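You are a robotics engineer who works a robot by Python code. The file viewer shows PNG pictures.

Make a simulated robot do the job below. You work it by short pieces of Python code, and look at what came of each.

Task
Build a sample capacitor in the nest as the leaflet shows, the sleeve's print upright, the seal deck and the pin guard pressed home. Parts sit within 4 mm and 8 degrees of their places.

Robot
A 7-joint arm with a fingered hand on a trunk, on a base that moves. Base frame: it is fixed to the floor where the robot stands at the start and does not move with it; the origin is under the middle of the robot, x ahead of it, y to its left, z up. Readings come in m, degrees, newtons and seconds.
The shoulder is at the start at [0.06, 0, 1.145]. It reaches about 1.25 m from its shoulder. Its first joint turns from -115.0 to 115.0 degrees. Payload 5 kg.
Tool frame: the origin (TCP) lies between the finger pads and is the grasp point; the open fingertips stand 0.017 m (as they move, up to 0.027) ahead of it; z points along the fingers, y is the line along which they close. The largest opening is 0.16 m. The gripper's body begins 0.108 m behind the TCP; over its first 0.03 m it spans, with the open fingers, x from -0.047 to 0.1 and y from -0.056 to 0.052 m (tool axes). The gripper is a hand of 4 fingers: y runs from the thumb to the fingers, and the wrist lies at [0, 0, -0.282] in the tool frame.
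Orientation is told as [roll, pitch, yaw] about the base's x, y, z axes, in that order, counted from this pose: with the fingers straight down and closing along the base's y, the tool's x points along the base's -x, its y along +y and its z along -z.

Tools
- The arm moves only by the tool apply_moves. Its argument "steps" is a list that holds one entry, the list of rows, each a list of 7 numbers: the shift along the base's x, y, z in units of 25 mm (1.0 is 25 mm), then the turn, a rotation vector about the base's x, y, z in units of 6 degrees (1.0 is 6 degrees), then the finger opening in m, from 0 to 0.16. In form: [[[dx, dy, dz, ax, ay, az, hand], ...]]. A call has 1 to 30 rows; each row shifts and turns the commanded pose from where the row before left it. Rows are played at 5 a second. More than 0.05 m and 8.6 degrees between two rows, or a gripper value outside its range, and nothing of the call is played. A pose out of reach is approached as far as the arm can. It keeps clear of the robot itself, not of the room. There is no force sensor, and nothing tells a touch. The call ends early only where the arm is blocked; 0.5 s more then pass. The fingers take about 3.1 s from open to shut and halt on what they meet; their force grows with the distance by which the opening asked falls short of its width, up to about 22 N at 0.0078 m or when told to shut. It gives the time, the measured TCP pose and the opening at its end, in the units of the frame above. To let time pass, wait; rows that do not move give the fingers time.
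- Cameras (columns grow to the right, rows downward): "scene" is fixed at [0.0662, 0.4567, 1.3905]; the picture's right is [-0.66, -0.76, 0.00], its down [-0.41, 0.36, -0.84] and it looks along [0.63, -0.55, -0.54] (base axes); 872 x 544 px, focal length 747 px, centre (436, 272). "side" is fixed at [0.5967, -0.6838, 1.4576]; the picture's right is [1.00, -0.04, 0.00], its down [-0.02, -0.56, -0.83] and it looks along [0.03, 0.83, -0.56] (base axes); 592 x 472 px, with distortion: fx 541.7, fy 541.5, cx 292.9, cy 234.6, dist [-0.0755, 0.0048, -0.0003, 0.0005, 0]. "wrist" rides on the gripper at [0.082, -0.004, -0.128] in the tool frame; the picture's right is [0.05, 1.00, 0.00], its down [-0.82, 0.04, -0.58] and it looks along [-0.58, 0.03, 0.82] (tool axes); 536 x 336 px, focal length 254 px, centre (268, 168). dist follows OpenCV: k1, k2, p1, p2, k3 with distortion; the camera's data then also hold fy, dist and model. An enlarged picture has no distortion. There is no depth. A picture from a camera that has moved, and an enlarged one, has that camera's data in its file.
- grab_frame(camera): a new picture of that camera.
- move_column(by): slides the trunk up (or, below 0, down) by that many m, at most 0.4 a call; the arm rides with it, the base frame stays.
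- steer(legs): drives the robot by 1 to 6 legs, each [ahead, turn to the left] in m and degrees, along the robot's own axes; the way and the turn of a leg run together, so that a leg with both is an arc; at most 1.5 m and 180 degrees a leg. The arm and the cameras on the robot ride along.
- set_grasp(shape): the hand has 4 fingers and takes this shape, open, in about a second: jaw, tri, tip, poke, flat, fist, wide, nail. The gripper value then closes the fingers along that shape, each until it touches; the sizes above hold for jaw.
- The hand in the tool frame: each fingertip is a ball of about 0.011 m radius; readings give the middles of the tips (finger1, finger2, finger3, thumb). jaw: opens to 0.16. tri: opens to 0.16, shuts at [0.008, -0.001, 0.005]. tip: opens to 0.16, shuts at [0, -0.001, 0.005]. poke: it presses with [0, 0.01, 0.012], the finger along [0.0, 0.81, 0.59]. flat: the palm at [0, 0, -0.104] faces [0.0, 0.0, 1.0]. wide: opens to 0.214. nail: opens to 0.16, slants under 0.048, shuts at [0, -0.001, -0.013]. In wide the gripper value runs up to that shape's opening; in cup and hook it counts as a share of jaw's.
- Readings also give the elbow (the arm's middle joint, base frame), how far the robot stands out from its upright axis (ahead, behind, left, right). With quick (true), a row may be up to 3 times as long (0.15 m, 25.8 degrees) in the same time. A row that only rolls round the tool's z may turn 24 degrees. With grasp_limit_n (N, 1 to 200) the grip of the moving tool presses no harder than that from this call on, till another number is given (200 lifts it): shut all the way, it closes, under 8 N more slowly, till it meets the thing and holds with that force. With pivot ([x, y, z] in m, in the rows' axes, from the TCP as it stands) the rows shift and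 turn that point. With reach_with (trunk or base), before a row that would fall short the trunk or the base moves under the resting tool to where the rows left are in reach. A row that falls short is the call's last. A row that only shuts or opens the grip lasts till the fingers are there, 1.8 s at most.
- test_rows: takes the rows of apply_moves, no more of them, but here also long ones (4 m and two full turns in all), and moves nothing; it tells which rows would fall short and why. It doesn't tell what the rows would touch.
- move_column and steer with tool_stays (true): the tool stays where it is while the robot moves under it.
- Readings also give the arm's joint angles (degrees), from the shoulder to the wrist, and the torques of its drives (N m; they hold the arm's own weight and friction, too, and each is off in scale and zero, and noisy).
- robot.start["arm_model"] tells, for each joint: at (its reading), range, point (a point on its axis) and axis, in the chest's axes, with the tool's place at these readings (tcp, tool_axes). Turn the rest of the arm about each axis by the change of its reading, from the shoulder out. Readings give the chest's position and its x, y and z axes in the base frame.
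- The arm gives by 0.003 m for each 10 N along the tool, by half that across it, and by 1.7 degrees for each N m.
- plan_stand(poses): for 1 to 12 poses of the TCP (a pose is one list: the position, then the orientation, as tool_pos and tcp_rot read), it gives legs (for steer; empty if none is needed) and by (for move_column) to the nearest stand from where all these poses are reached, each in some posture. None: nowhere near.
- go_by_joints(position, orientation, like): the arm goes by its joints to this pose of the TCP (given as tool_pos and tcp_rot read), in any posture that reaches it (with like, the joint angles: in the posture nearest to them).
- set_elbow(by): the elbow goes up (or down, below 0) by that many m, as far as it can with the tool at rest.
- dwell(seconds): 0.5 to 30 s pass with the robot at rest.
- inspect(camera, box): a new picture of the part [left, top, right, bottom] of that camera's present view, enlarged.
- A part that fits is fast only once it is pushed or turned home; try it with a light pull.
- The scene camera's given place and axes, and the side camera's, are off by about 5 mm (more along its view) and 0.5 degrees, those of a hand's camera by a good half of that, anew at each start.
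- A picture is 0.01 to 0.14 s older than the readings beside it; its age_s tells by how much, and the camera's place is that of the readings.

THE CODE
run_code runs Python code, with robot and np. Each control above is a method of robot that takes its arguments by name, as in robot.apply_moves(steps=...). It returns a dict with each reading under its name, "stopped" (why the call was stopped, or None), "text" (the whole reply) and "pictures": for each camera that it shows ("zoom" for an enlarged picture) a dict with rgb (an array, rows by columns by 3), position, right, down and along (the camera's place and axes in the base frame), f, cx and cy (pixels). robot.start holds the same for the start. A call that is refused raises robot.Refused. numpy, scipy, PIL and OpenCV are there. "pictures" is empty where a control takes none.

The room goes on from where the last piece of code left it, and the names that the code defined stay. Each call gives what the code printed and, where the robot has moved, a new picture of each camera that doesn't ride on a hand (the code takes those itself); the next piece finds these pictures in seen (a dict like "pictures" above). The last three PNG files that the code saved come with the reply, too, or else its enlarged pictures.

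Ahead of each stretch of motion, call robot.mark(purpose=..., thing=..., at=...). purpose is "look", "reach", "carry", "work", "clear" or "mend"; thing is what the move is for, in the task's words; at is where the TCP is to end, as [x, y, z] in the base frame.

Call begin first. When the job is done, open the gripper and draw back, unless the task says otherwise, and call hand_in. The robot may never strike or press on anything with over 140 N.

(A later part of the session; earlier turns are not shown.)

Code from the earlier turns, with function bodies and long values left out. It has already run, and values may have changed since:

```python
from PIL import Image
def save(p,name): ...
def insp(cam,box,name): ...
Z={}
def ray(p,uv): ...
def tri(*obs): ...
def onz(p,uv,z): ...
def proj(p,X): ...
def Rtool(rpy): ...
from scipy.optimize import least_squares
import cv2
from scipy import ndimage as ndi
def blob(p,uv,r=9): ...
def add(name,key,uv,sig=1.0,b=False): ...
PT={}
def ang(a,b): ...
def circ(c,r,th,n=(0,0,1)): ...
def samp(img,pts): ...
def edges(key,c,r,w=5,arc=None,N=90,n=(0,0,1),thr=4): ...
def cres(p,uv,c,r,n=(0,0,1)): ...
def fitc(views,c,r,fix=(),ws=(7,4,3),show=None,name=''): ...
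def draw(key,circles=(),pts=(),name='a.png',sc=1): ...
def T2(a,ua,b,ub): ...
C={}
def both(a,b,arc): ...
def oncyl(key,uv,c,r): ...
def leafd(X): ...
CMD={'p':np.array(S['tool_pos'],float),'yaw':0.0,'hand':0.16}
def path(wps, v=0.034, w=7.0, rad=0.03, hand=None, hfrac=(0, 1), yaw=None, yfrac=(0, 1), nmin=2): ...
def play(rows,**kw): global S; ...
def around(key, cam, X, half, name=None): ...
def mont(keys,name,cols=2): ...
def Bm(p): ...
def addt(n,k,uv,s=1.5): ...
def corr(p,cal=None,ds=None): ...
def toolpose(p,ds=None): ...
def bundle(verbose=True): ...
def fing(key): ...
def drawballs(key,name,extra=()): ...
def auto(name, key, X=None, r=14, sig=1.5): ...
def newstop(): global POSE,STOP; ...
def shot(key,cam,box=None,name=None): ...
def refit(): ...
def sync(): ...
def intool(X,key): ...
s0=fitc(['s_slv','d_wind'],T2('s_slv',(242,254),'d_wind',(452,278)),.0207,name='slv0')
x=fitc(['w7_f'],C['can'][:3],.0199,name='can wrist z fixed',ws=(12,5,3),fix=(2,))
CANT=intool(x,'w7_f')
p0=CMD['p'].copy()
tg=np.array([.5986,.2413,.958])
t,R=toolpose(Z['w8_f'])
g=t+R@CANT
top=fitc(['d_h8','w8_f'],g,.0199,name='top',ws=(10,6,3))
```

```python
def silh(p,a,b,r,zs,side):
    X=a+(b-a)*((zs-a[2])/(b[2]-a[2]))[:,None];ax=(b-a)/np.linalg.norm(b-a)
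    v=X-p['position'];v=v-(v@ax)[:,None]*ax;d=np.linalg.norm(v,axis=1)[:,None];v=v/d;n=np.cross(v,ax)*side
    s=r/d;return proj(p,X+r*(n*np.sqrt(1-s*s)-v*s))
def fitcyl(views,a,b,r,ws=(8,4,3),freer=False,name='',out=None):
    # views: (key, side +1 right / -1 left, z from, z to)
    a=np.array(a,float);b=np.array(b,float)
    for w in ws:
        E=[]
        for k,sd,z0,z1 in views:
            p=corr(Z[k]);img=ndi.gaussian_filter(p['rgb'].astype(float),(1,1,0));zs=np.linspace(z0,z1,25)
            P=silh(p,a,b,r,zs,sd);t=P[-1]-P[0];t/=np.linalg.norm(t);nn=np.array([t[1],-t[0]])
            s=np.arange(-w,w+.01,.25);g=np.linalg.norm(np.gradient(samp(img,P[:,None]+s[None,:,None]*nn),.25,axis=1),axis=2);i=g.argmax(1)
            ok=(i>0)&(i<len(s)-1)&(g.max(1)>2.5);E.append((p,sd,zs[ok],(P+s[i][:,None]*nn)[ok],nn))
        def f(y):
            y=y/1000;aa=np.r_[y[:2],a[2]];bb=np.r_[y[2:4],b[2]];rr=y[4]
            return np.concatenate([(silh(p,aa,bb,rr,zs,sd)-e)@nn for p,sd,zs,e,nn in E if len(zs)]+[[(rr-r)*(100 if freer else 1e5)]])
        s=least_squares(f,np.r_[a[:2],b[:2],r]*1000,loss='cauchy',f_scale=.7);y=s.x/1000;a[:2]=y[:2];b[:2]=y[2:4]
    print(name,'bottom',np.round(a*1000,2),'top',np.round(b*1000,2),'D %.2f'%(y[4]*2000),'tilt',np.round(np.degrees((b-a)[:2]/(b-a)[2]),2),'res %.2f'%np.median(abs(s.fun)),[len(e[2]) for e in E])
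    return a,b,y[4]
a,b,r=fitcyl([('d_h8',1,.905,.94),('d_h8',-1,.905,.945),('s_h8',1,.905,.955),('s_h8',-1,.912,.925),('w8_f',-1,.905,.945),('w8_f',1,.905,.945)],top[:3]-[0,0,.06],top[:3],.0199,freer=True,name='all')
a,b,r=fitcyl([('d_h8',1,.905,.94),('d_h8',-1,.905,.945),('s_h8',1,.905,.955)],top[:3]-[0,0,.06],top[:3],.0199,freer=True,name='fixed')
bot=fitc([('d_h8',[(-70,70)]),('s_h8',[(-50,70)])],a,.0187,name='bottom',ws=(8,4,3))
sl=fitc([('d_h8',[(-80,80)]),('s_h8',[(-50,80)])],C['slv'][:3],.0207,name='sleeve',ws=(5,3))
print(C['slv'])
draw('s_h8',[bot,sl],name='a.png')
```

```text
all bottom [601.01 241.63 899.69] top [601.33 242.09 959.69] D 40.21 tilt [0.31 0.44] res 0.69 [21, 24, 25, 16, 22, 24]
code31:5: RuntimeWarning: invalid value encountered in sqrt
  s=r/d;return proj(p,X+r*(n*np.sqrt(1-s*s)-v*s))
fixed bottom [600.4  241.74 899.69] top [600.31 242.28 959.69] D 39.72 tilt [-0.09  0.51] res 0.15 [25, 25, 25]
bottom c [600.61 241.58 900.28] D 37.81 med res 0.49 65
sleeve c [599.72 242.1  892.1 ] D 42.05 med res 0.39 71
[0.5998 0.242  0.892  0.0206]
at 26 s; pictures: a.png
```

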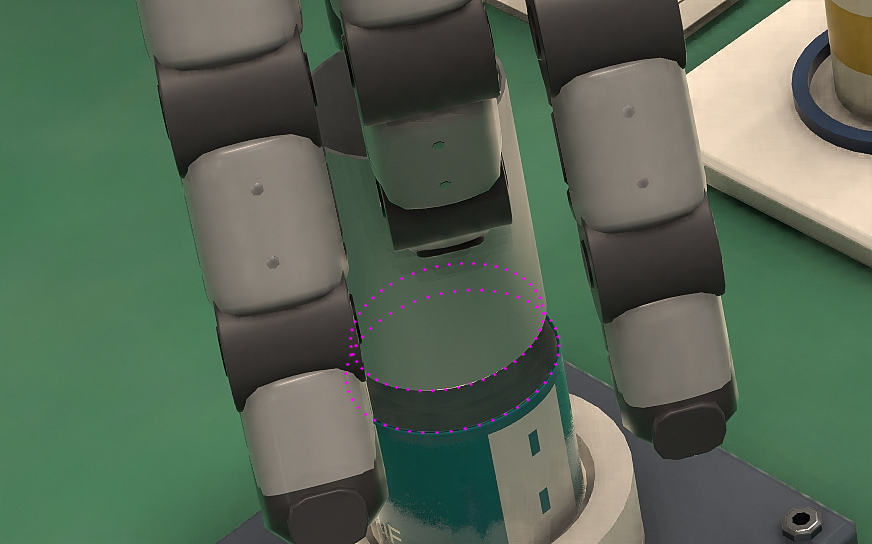

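```python
p0=CMD['p'].copy()
play(path([p0+[-.0006,.0002,-.005],p0+[-.0006,.0002,-.0535]],rad=.003,v=.008));newstop()
shot('w9_f','wrist',[168,60,368,186]);around('s_h9','scene',[.6,.242,.88],90);around('d_h9','side',[.6,.242,.885],50)
top=fitc(['d_h9','w9_f'],top[:3]+[-.0006,0,-.0535],.0199,name='top',ws=(10,6,3));print(intool(top,'w9_f')*1000)
for k,n in(('d_h9','a.png'),('w9_f','b.png')): draw(k,[top,C['slv']],name=n)
```

```text
rows 10 stopped None t 29.0 cmd [0.598  0.2415 0.9045] 70.1 meas [0.5975, 0.2404, 0.9059] [0.0, 0.0, 69.9] gap 0.0355
  tips [-0.0001, 0.027, 0.006] [-0.0005, -0.0313, 0.0032] joints [8.6, 39.0, 41.7, 114.8, -39.5, 41.2, -102.1]
stop 9 tool_pos-cmd [-0.5 -1.1  1.4] cam-cmd [-0.1  0.9  0.3] rot [-0.13  0.05 69.98]
top c [599.24 241.05 907.68] D 38.34 med res 0.67 148
[ 0.8413 -1.6917 -2.85  ]
at 29 s; pictures: scene, side, a.png, b.png
```

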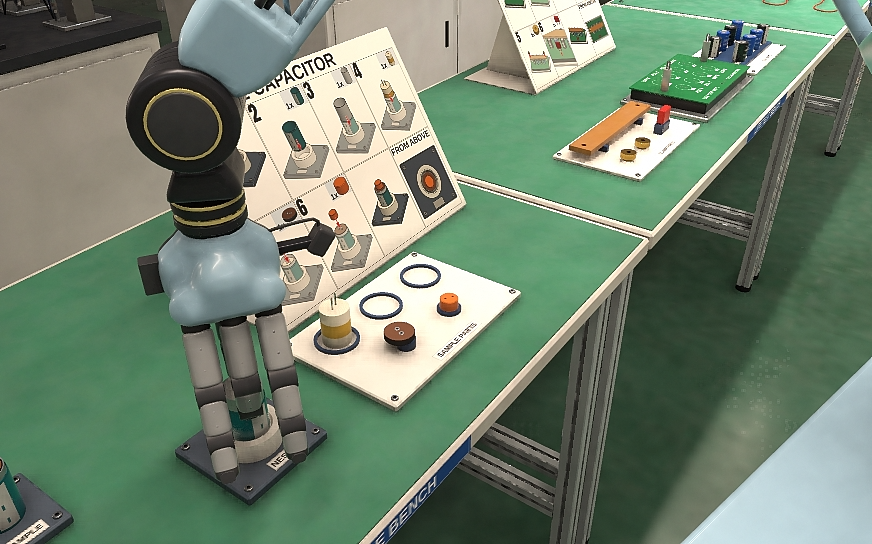

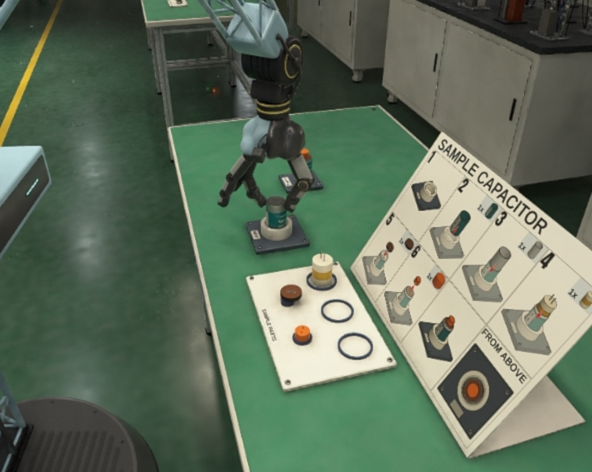

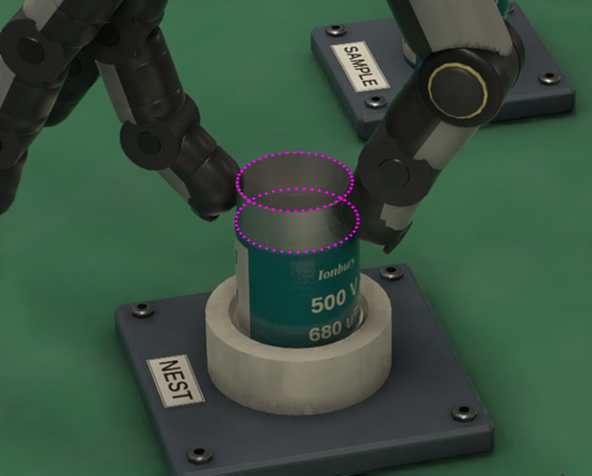

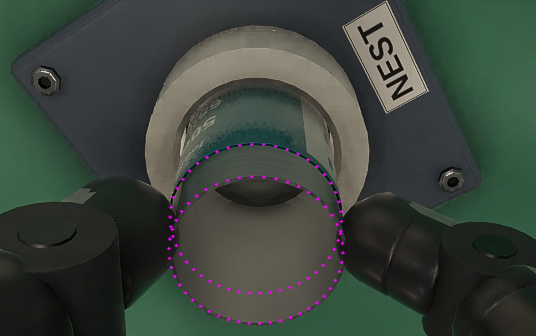

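```python
robot.mark(purpose='clear',thing='can',at=[.598,.2415,.906])
play([[0,0,0,0,0,0,0.052]]);newstop()
shot('w10_f','wrist',[168,60,368,186]);around('d_h10','side',[.6,.242,.885],50)
C['can2']=fitc(['d_h10','w10_f'],[.5998,.242,.8983],.0199,name='can seated',ws=(10,6,3))
draw('d_h10',[C['can2']],name='a.png')
around('s_w10','scene',C['wind'][:3]-[0,0,.01],72);around('d_w10','side',C['wind'][:3]-[0,0,.01],49)
print(C['wind']);C['wind2']=fitc(['s_w10','d_w10'],C['wind'][:3],.018,name='winding now')
for k,n in(('s_w10','b.png'),('d_w10','c.png')): draw(k,[C['wind2']],[PT['pinA_tip'],PT['pinB_tip']],name=n)
```

```text
rows 1 stopped None t 30.5 cmd [0.598  0.2415 0.9045] 70.1 meas [0.5975, 0.2404, 0.9061] [0.0, 0.0, 69.9] gap 0.051
  tips [0.0005, 0.0369, 0.0075] [0.0003, -0.0382, 0.0035] joints [8.6, 39.0, 41.7, 114.8, -39.5, 41.2, -102.1]
stop 10 tool_pos-cmd [-0.5 -1.1  1.6] cam-cmd [0.1 0.8 0.4] rot [-0.12  0.05 69.96]
can seated c [599.59 241.55 897.96] D 39.52 med res 0.47 150
[0.6793 0.0817 0.8809 0.0179]
winding now c [679.4   81.13 880.85] D 35.84 med res 0.25 176
at 31 s; pictures: scene, side, a.png, b.png, c.png
```

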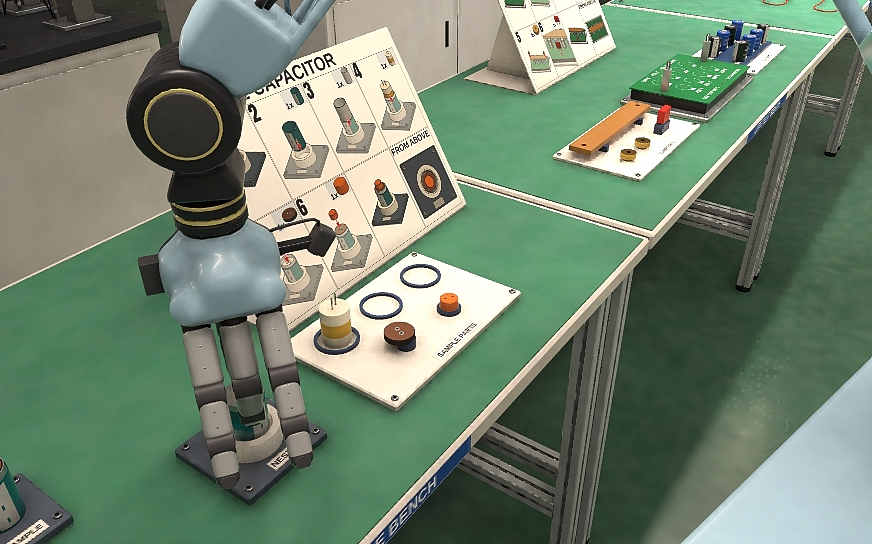

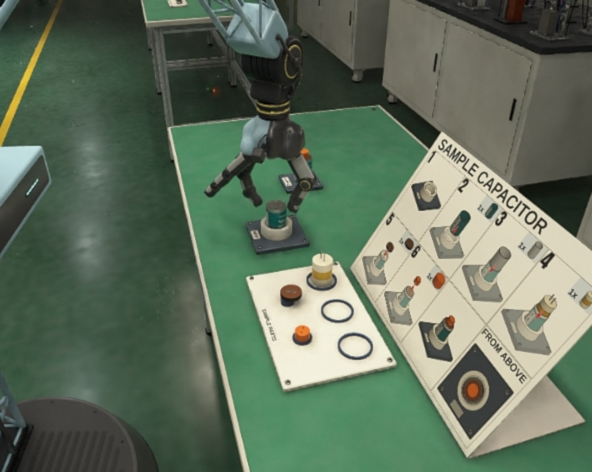

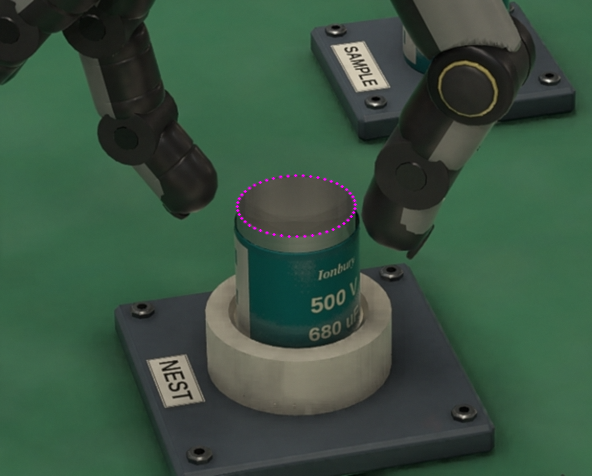

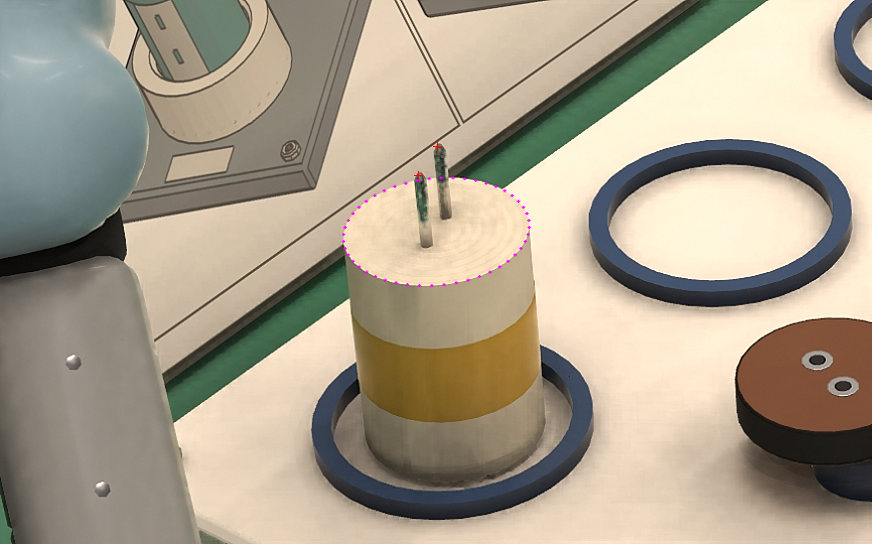

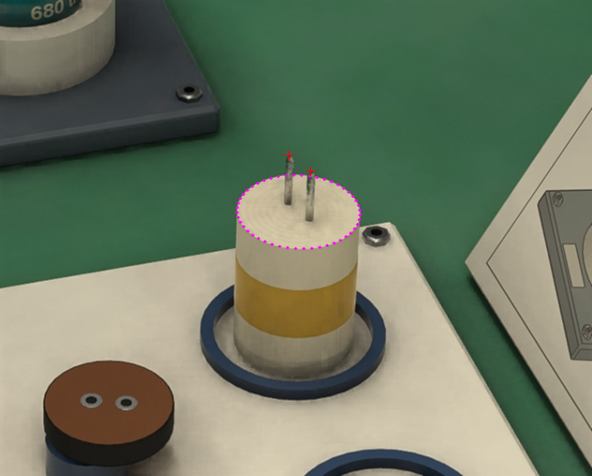

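```python
robot.mark(purpose='reach',thing='winding',at=[.6781,.0812,.882])
p0=CMD['p'].copy();tg=np.array([.6774,.0818,.8811])
play(path([[p0[0],p0[1],.945],[tg[0],tg[1],.945],tg],rad=.035,v=.03,yaw=88,yfrac=(.15,.75)));newstop()
shot('w11_f','wrist',[178,100,358,213]);around('d_h11','side',C['wind2'][:3],50)
x=fitc(['w11_f'],C['wind2'][:3],.0179,name='wrist z fixed',ws=(14,6,3),fix=(2,));print(intool(x,'w11_f')*1000, intool(C['wind2'],'w11_f')*1000)
drawballs('w11_f','a.png',[x]);drawballs('d_h11','b.png',[C['wind2']]);
```

```text
rows 13 stopped None t 33.5 cmd [0.6774 0.0818 0.8811] 88.0 meas [0.6763, 0.0807, 0.8838] [0.2, -0.1, 88.0] gap 0.051
  tips [0.0005, 0.0369, 0.0075] [0.0003, -0.0382, 0.0035] joints [25.5, 44.9, 43.5, 109.9, -44.5, 43.9, -134.1]
stop 11 tool_pos-cmd [-1.1 -1.1  2.7] cam-cmd [-1.1 -0.  -0.2] rot [ 0.08  0.09 88.  ]
wrist z fixed c [679.89  80.46 880.85] D 35.37 med res 0.24 86
[ 1.2023 -3.6567  0.0175] [ 0.549  -3.1462  0.0172]
at 34 s; pictures: scene, side, a.png, b.png
```

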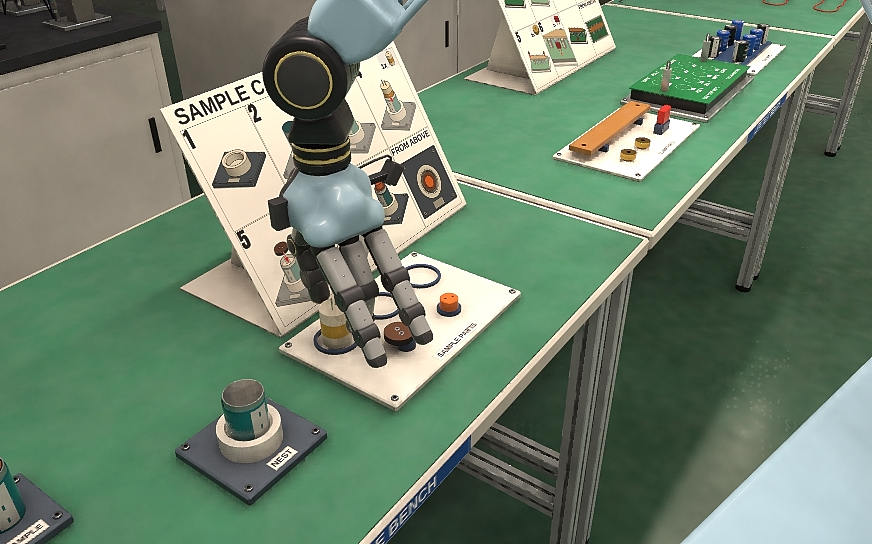

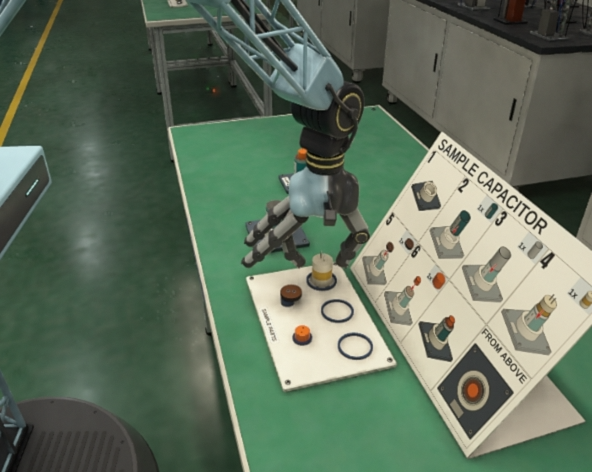

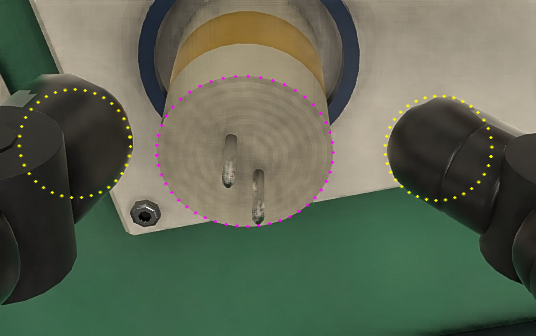

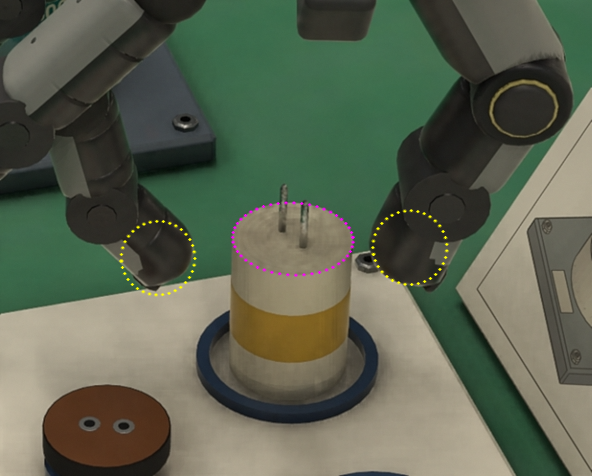

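```python
play([[.096,-.004,-.05,0,0,0,.046],[0,0,0,0,0,0,0.0]],grasp_limit_n=9);newstop()
shot('w12_f','wrist',[198,110,338,198]);around('d_h12','side',C['wind2'][:3]-[0,0,.015],50)
x=fitc(['w12_f'],C['wind2'][:3],.0179,name='wrist',ws=(14,6,3),fix=(3,));WT=intool(x,'w12_f');print(WT*1000)
draw('w12_f',[x],name='a.png');draw('d_h12',[C['wind2']],name='b.png')
```

```text
rows 2 stopped None t 35.4 cmd [0.6798 0.0817 0.8799] 88.0 meas [0.6791, 0.0802, 0.8813] [0.1, -0.1, 88.0] gap 0.0328
  tips [-0.0002, 0.0241, 0.0064] [-0.0005, -0.0284, 0.0041] joints [25.3, 45.2, 43.4, 109.5, -44.6, 43.9, -134.2]
stop 12 tool_pos-cmd [-0.7 -1.5  1.4] cam-cmd [-1.   0.4  2.4] rot [-0.06  0.09 88.02]
wrist c [679.9   81.72 881.97] D 35.80 med res 0.25 75
[ 0.3198 -1.1469  0.2945]
at 35 s; pictures: scene, side, a.png, b.png
```

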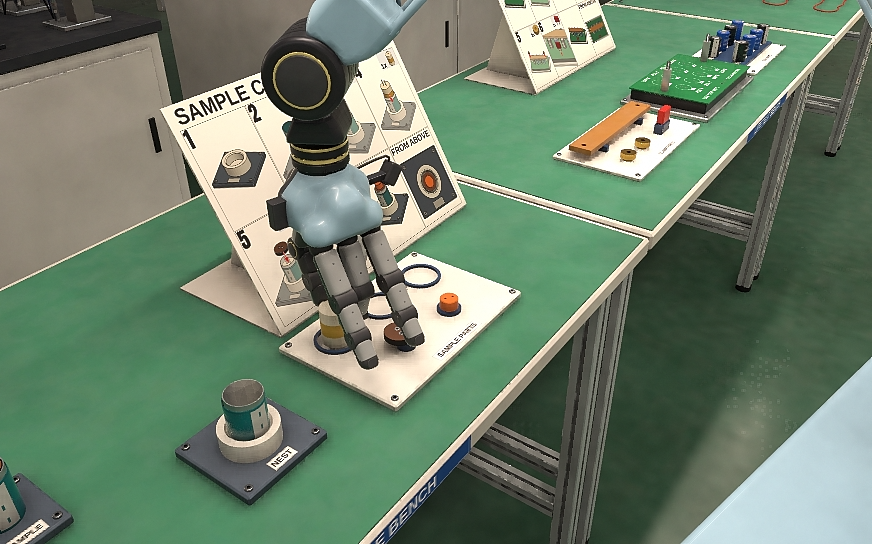

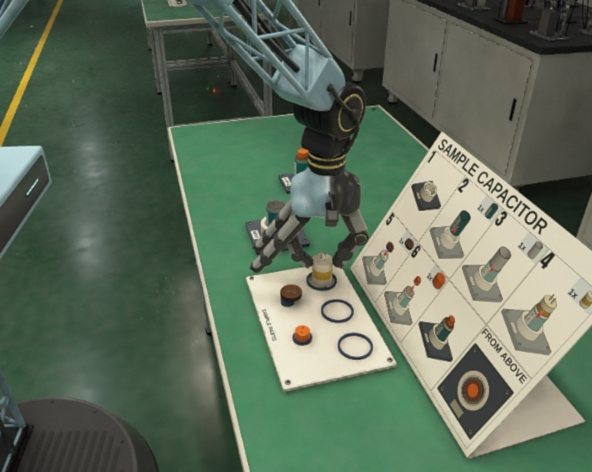

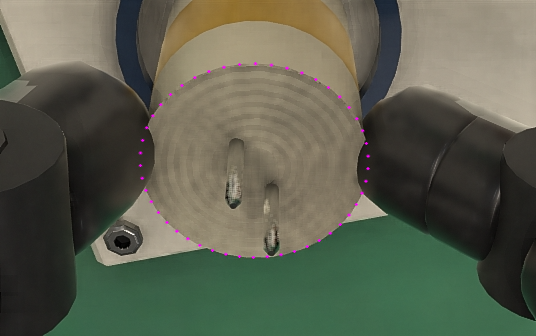

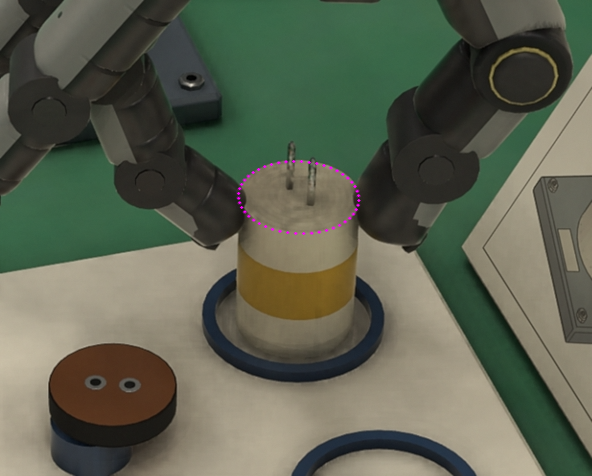

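```python
around('s_c12','scene',[.6,.242,.885],73);C['can2']=fitc(['d_h10','s_c12'],[.5998,.242,.898],.0191,name='can in nest',ws=(6,4,3))
robot.mark(purpose='carry',thing='winding',at=[.5987,.2423,.913])
p0=CMD['p'].copy();tg=np.array([.5985,.2423,.952])
play(path([[p0[0],p0[1],.977],[tg[0],tg[1],.977],tg],rad=.045,v=.026,yaw=67.6,yfrac=(.15,.85)));newstop()
shot('w13_f','wrist',[188,80,348,180]);around('s_h13','scene',[.6,.242,.915],90);around('d_h13','side',[.6,.242,.925],52)
t,R=toolpose(Z['w13_f']);g=t+R@WT
top=fitc(['d_h13','w13_f'],g,.0179,name='top',ws=(10,6,3));print(intool(top,'w13_f')*1000)
a,b,r=fitcyl([('d_h13',1,.91,.935),('d_h13',-1,.91,.94),('s_h13',1,.91,.95),('s_h13',-1,.91,.93)],top[:3]-[0,0,.049],top[:3],.0179,name='fixed')
bot=fitc([('d_h13',[(-70,70)]),('s_h13',[(-50,70)])],a,.0165,name='bottom',ws=(8,4,3))
for k,n in(('d_h13','a.png'),('w13_f','b.png'),('s_h13','c.png')): draw(k,[top,bot,C['can2']],name=n)
```

```text
can in nest c [599.75 242.21 897.77] D 39.09 med res 0.60 173
rows 16 stopped None t 39.0 cmd [0.5985 0.2423 0.952 ] 67.6 meas [0.5993, 0.2411, 0.9537] [0.0, -0.2, 67.8] gap 0.0328
  tips [-0.0002, 0.0241, 0.0064] [-0.0005, -0.0284, 0.0041] joints [11.4, 35.3, 45.1, 113.9, -35.1, 45.1, -103.4]
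stop 13 tool_pos-cmd [ 0.8 -1.2  1.7] cam-cmd [ 0.7 -0.6  1.5] rot [-0.14 -0.17 67.73]
top c [600.42 241.59 952.35] D 36.11 med res 0.26 138
[-0.3313 -1.1634  1.1787]
fixed bottom [600.26 241.29 903.35] top [601.13 241.19 952.35] D 35.92 tilt [ 1.01 -0.11] res 0.25 [25, 25, 25, 24]
bottom c [601.01 240.87 904.78] D 34.71 med res 0.47 65
at 39 s; pictures: scene, side, a.png, b.png, c.png
```

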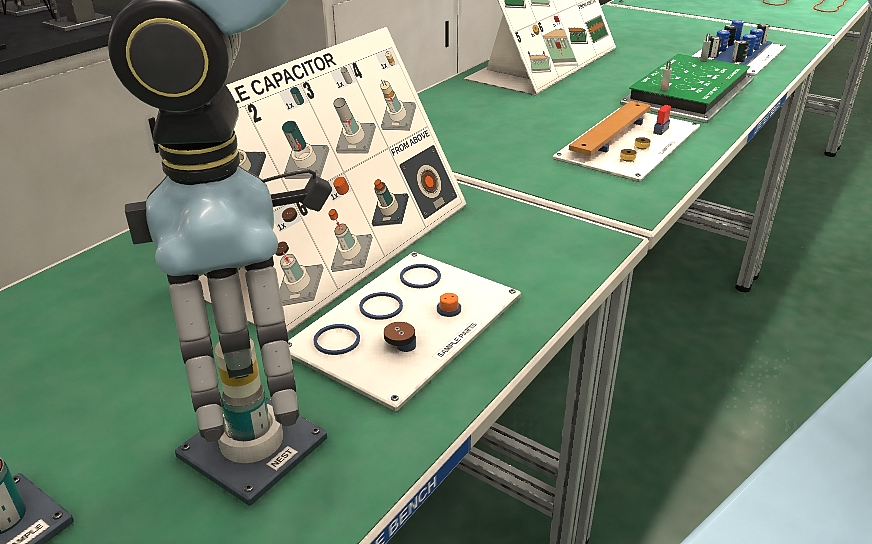

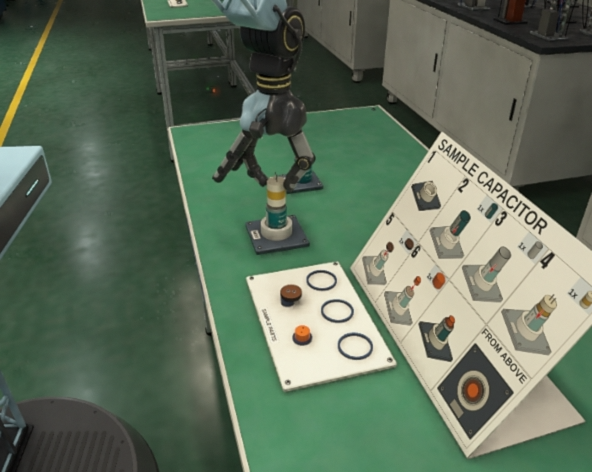

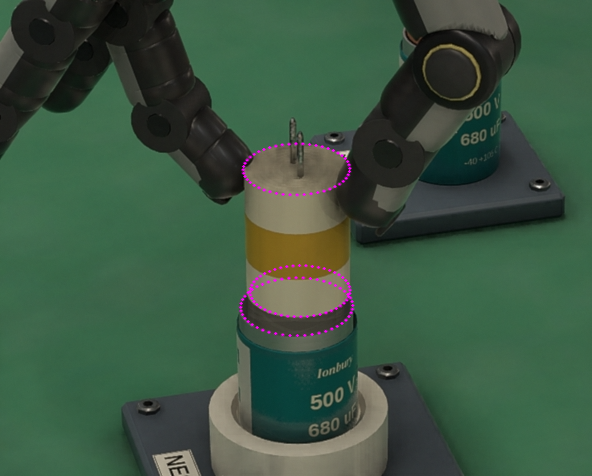

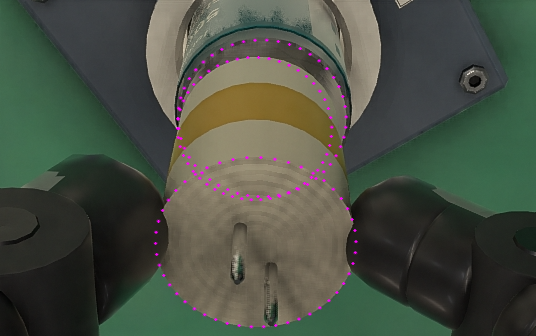

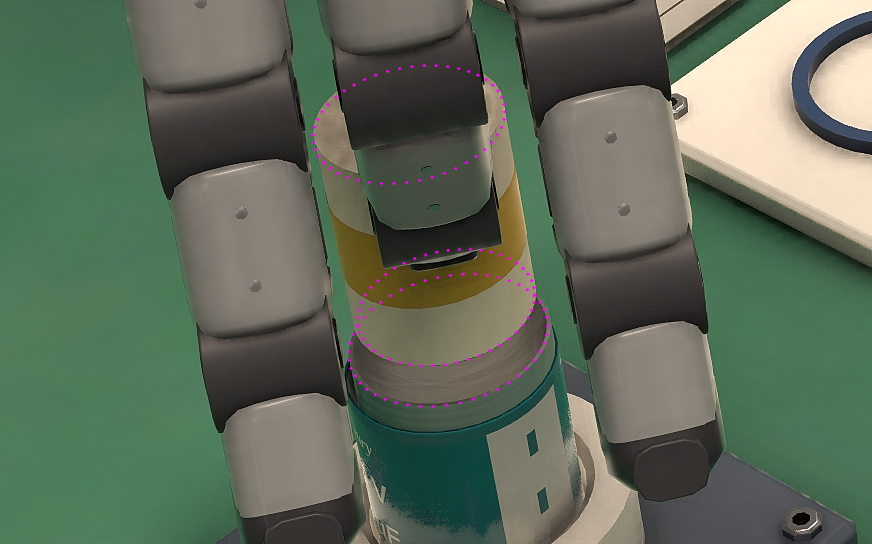

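```python
pw=corr(Z['w13_f']);A_,B_=onz(pw,(240.5,227.5),top[2]),onz(pw,(270.5,267.5),top[2]);d=B_-A_;print('pins',np.degrees(np.arctan2(d[1],d[0])),np.linalg.norm(d))
p0=CMD['p'].copy()
play(path([p0+[-.0006,.0007,-.004],p0+[-.0006,.0007,-.0412]],rad=.003,v=.008));newstop()
shot('w14_f','wrist',[188,90,348,190]);around('d_h14','side',[.6,.242,.895],50)
top=fitc(['d_h14','w14_f'],top[:3]+[-.0006,0.0007,-.0412],.0179,name='top',ws=(10,6,3));print(intool(top,'w14_f')*1000)
for k,n in(('d_h14','a.png'),('w14_f','b.png')): draw(k,[top,C['can2']],name=n)
```

```text
pins 102.68530270057315 0.010086682349357659
rows 8 stopped None t 40.9 cmd [0.5979 0.243  0.9108] 67.6 meas [0.5983, 0.2408, 0.9128] [0.0, -0.2, 67.8] gap 0.0328
  tips [-0.0002, 0.0241, 0.0064] [-0.0005, -0.0284, 0.0041] joints [8.8, 38.3, 41.9, 114.7, -38.5, 41.4, -100.7]
stop 14 tool_pos-cmd [ 0.4 -2.2  2. ] cam-cmd [ 1.1 -1.4  2.4] rot [-0.13 -0.14 67.63]
top c [600.   241.1  912.67] D 35.94 med res 0.48 139
[ 0.1005 -1.1255  0.5186]
at 41 s; pictures: scene, side, a.png, b.png
```

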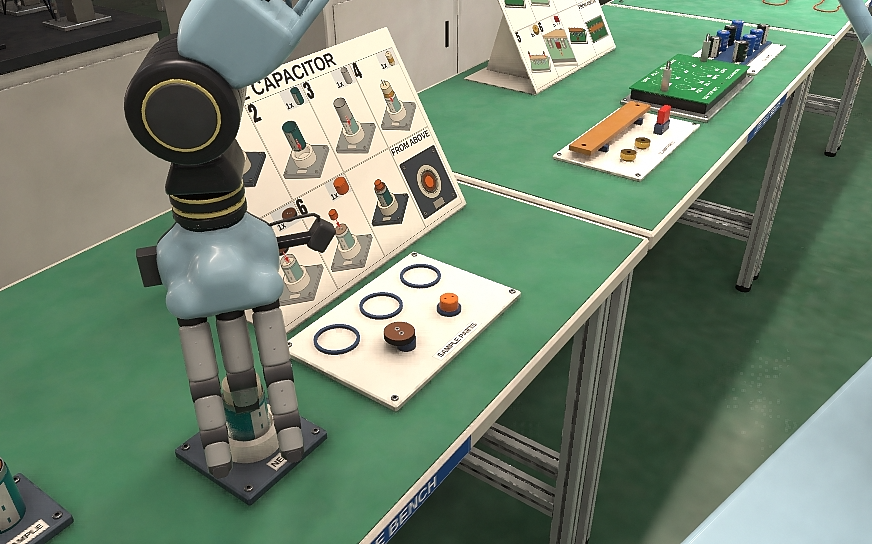

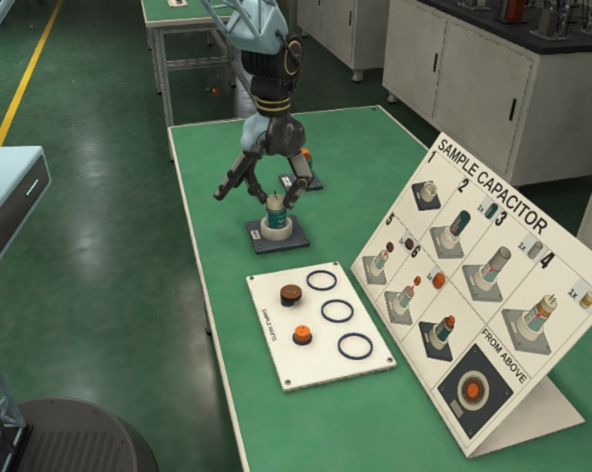

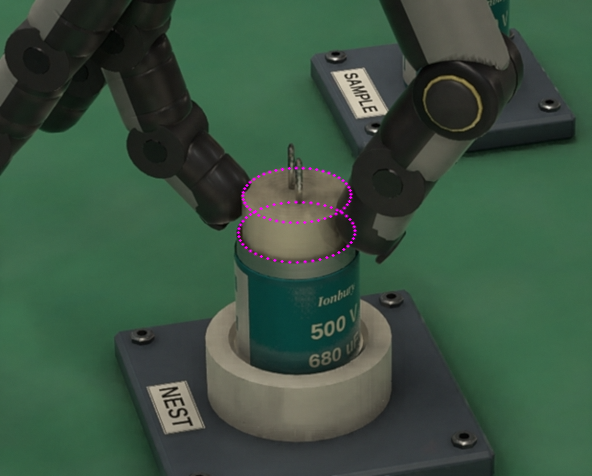

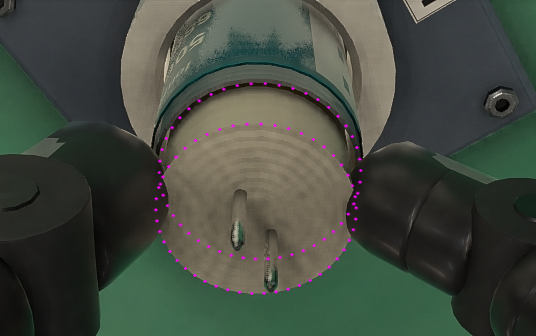

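```python
play([[-.012,.036,-.06,0,0,0,0.0]])
robot.mark(purpose='clear',thing='winding',at=[.5987,.2423,.912])
play([[0,0,0,0,0,0,0.050]]);newstop()
shot('w15_f','wrist',[213,95,313,158],'a.png');around('d_h15','side',[.6,.242,.895],49,'b.png');around('s_h15','scene',[.6,.242,.895],73,'c.png')
```

```text
rows 1 stopped None t 41.5 cmd [0.5976 0.2439 0.9093] 67.6 meas [0.5984, 0.2431, 0.9123] [0.0, -0.3, 67.8] gap 0.0328
  tips [-0.0002, 0.0241, 0.0064] [-0.0005, -0.0284, 0.0041] joints [8.6, 38.4, 41.7, 114.8, -38.6, 41.2, -100.5]
rows 1 stopped None t 43.2 cmd [0.5976 0.2439 0.9093] 67.6 meas [0.5985, 0.2432, 0.9125] [0.0, -0.3, 67.8] gap 0.0494
  tips [0.0001, 0.0353, 0.0069] [0.0007, -0.0368, 0.0033] joints [8.6, 38.4, 41.8, 114.7, -38.6, 41.3, -100.5]
stop 15 tool_pos-cmd [ 0.9 -0.7  3.2] cam-cmd [ 1.  -1.3  1.2] rot [-0.12 -0.17 67.72]
at 43 s; pictures: scene, side, a.png, b.png, c.png
```

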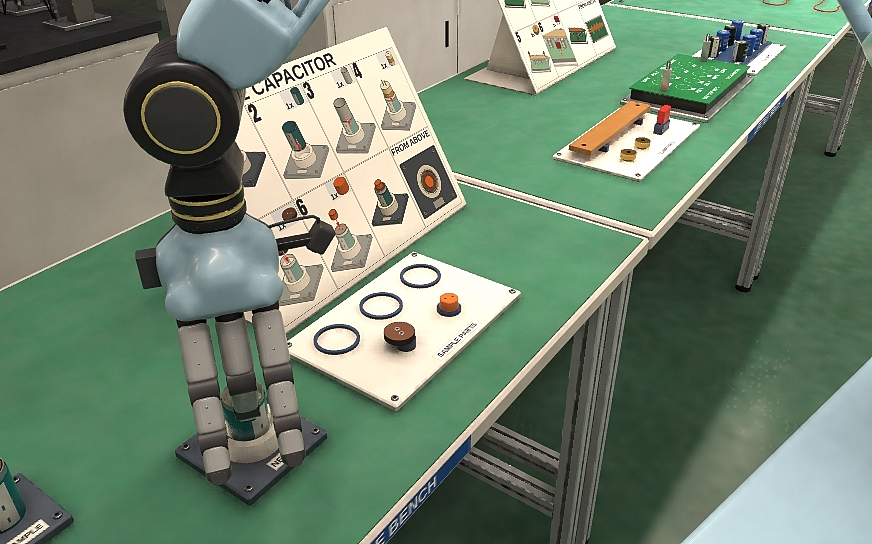

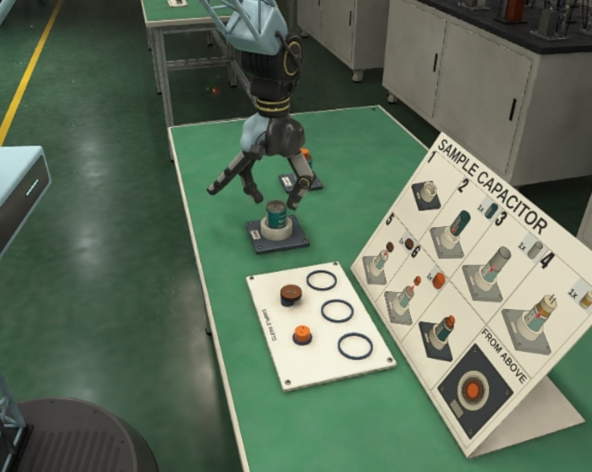

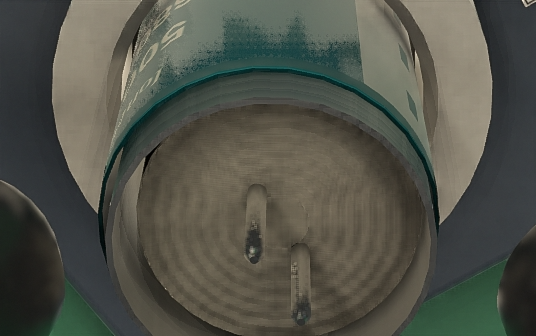

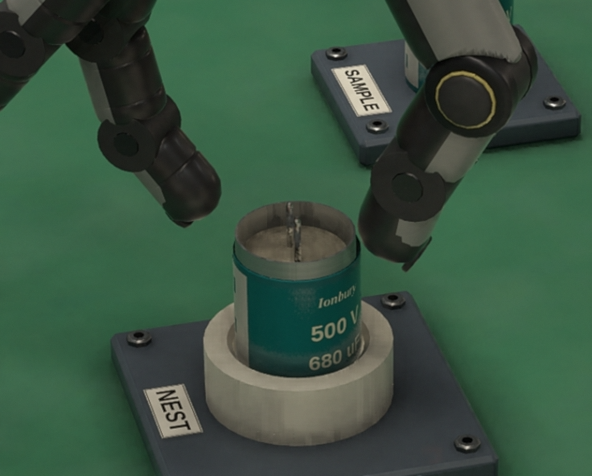

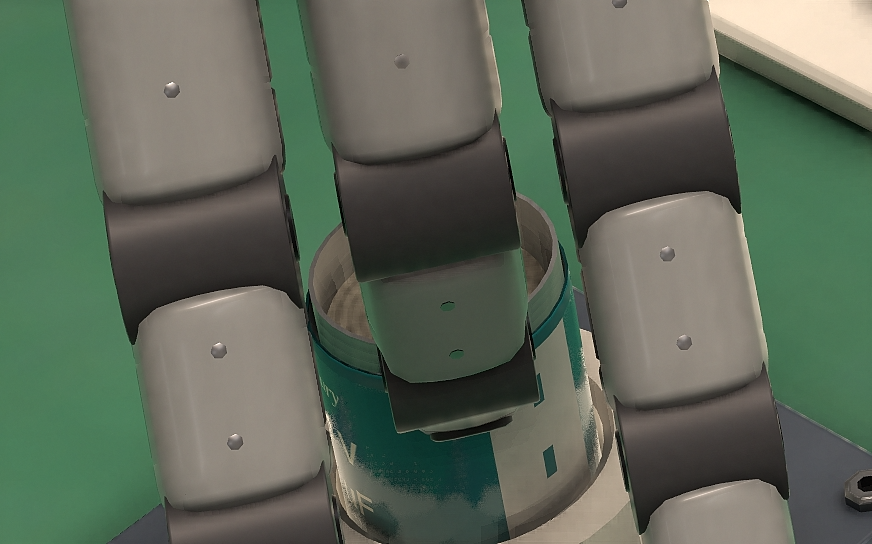

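```python
def grid(key,name,x=0,sc=2,box=None):
    p=corr(Z[key]);im=cv2.resize(np.clip(p['rgb'].astype(float)*1.6,0,255).astype(np.uint8),None,fx=sc,fy=sc,interpolation=cv2.INTER_CUBIC);t,R=toolpose(Z[key])
    for y in np.arange(-.06,.061,.005):
        for z in np.arange(-.01,.026,.005):
            u=proj(p,t+R@[x,y,z])*sc;cv2.circle(im,(int(u[0]),int(u[1])),2,(255,0,0) if abs(z)<1e-6 or abs(round(y*1000))%20==0 else (0,255,255),-1)
    for X in fing(key)[[1,3]]:
        for u in proj(p,circ(X,.011,np.linspace(0,2*np.pi,36),X-p['position']))*sc: cv2.circle(im,(int(u[0]),int(u[1])),2,(255,255,0),-1)
    if box: im=im[box[1]*sc:box[3]*sc,box[0]*sc:box[2]*sc]
    Image.fromarray(im).save(name)
grid('d_h15','a.png',sc=3,box=(110,110,470,310));grid('d_h14','b.png',sc=3,box=(110,110,470,310))
pw=corr(Z['w15_f'])
for z in (.889,):
    A_,B_=onz(pw,(256.5,192.5),z),onz(pw,(300.5,251.5),z);d=B_-A_;print('pins',(A_+B_)/2,np.degrees(np.arctan2(d[1],d[0])),np.linalg.norm(d))
```

```text
pins [0.5994 0.242  0.889 ] 103.78523995582971 0.009993526105764
at 43 s; pictures: a.png, b.png
```

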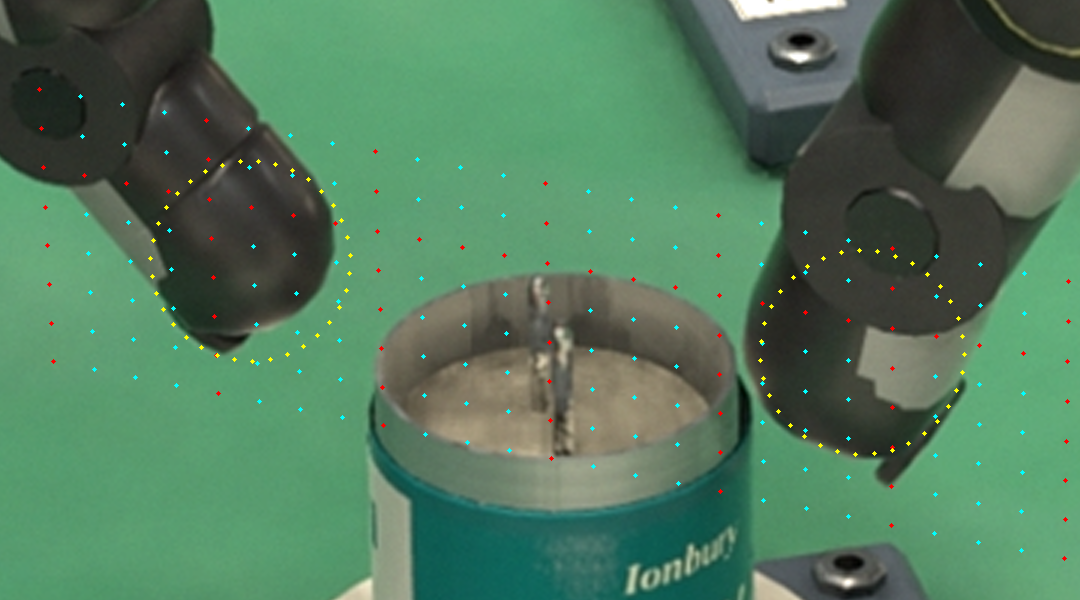

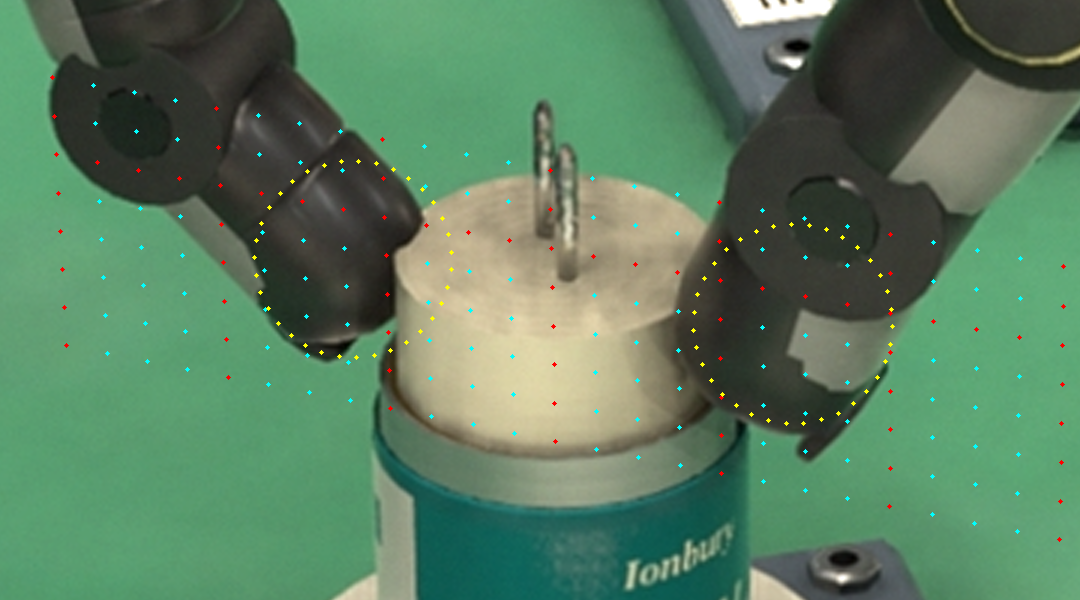

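```python
robot.mark(purpose='reach',thing='seal deck',at=[.6224,.0311,.8535])
p0=CMD['p'].copy();tg=np.array([.6219,.0317,.8520])
rows=path([[p0[0],p0[1],.952],[tg[0],tg[1],.935],tg],rad=.04,v=.03,w=8,yaw=-8.8,yfrac=(.06,.88))
print(robot.test_rows(steps=[rows])['text'])
play(rows);newstop()
shot('w16_f','wrist',[198,110,338,198]);around('s_h16','scene',C['deck'][:3],73);around('d_h16','side',C['deck'][:3],49)
x=fitc(['w16_f'],C['deck'][:3],.01835,name='wrist z fixed',ws=(14,6,3),fix=(2,));print(intool(x,'w16_f')*1000, intool(C['deck'],'w16_f')*1000)
drawballs('w16_f','a.png',[x]);drawballs('s_h16','b.png',[C['deck']]);drawballs('d_h16','c.png',[C['deck']]);
```

```text
every row is in reach
fingertips at the last pose, as now bent (base frame): [[0.611, 0.154, 0.866], [0.628, 0.065, 0.849], [0.67, 0.145, 0.867], [0.617, -0.006, 0.851]]
rows 17 stopped None t 47.0 cmd [0.6219 0.0317 0.852 ] -8.8 meas [0.6226, 0.032, 0.856] [-0.1, 0.0, -8.8] gap 0.0494
  tips [0.0001, 0.0353, 0.0069] [0.0007, -0.0368, 0.0033] joints [13.1, 36.4, 19.8, 118.9, -24.9, 28.6, -56.0]
stop 16 tool_pos-cmd [0.7 0.3 4. ] cam-cmd [-0.1 -1.4  1.8] rot [-0.2   0.01 -8.81]
wrist z fixed c [620.05  30.04 853.24] D 36.51 med res 0.30 89
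[ 1.6554 -0.4789  0.5397] [-0.5253 -0.239   0.5386]
at 47 s; pictures: scene, side, a.png, b.png, c.png
```

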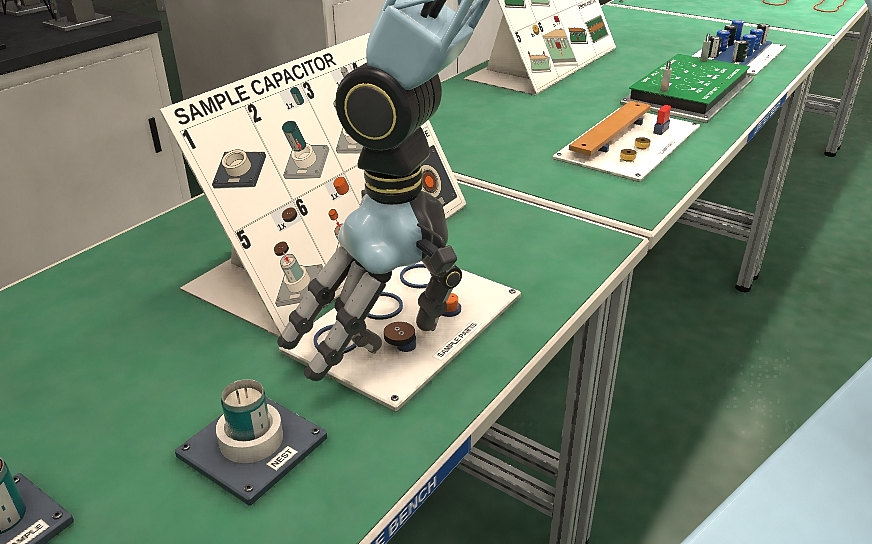

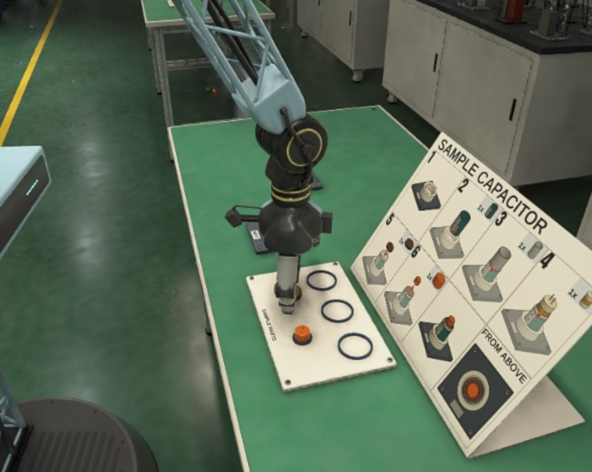

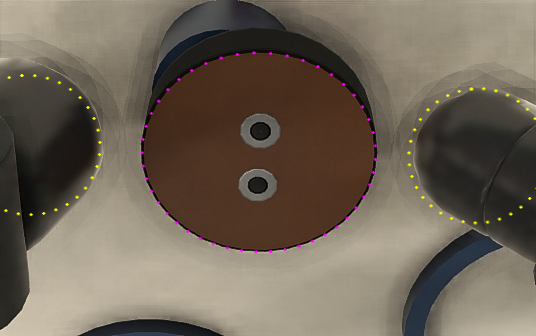

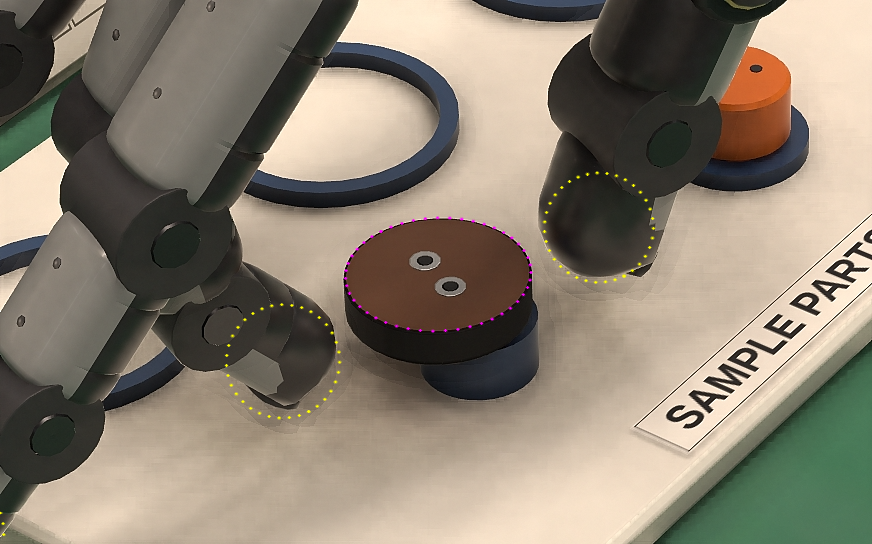

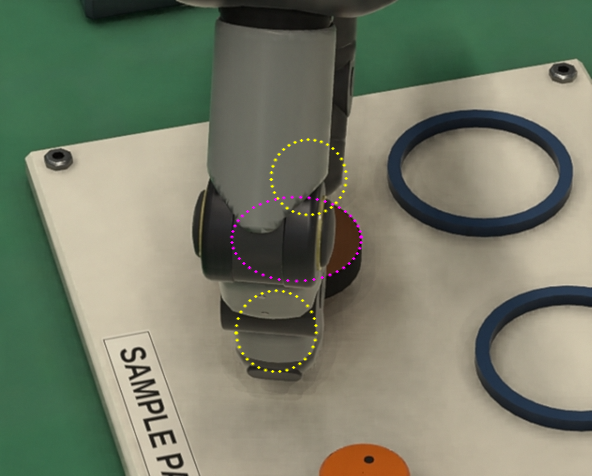

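```python
around('s_p16','scene',[.6,.242,.89],73,'c.png')
play([[-.036,.036,-.07,0,0,0,.045],[0,0,0,0,0,0,0.0]],grasp_limit_n=7);newstop()
shot('w17_f','wrist',[218,120,318,183]);around('s_h17','scene',C['deck'][:3],73)
x=fitc(['w17_f'],C['deck'][:3],.01834,name='wrist',ws=(14,6,3),fix=(3,));DT=intool(x,'w17_f');print(DT*1000)
draw('w17_f',[x],name='a.png');draw('s_h17',[C['deck']],name='b.png')
```

```text
rows 2 stopped None t 48.9 cmd [0.621  0.0326 0.8502] -8.8 meas [0.6217, 0.0318, 0.853] [-0.1, 0.0, -8.8] gap 0.0351
  tips [0.0002, 0.0263, 0.0063] [0.0002, -0.0298, 0.0037] joints [12.9, 36.5, 19.6, 119.0, -25.0, 28.3, -55.8]
stop 17 tool_pos-cmd [ 0.7 -0.8  2.8] cam-cmd [ 0.1 -0.1  4. ] rot [-0.22  0.1  -8.77]
wrist c [621.23  31.65 854.6 ] D 36.68 med res 0.50 77
[-0.2946 -0.8117 -0.3528]
at 49 s; pictures: scene, side, c.png, a.png, b.png
```

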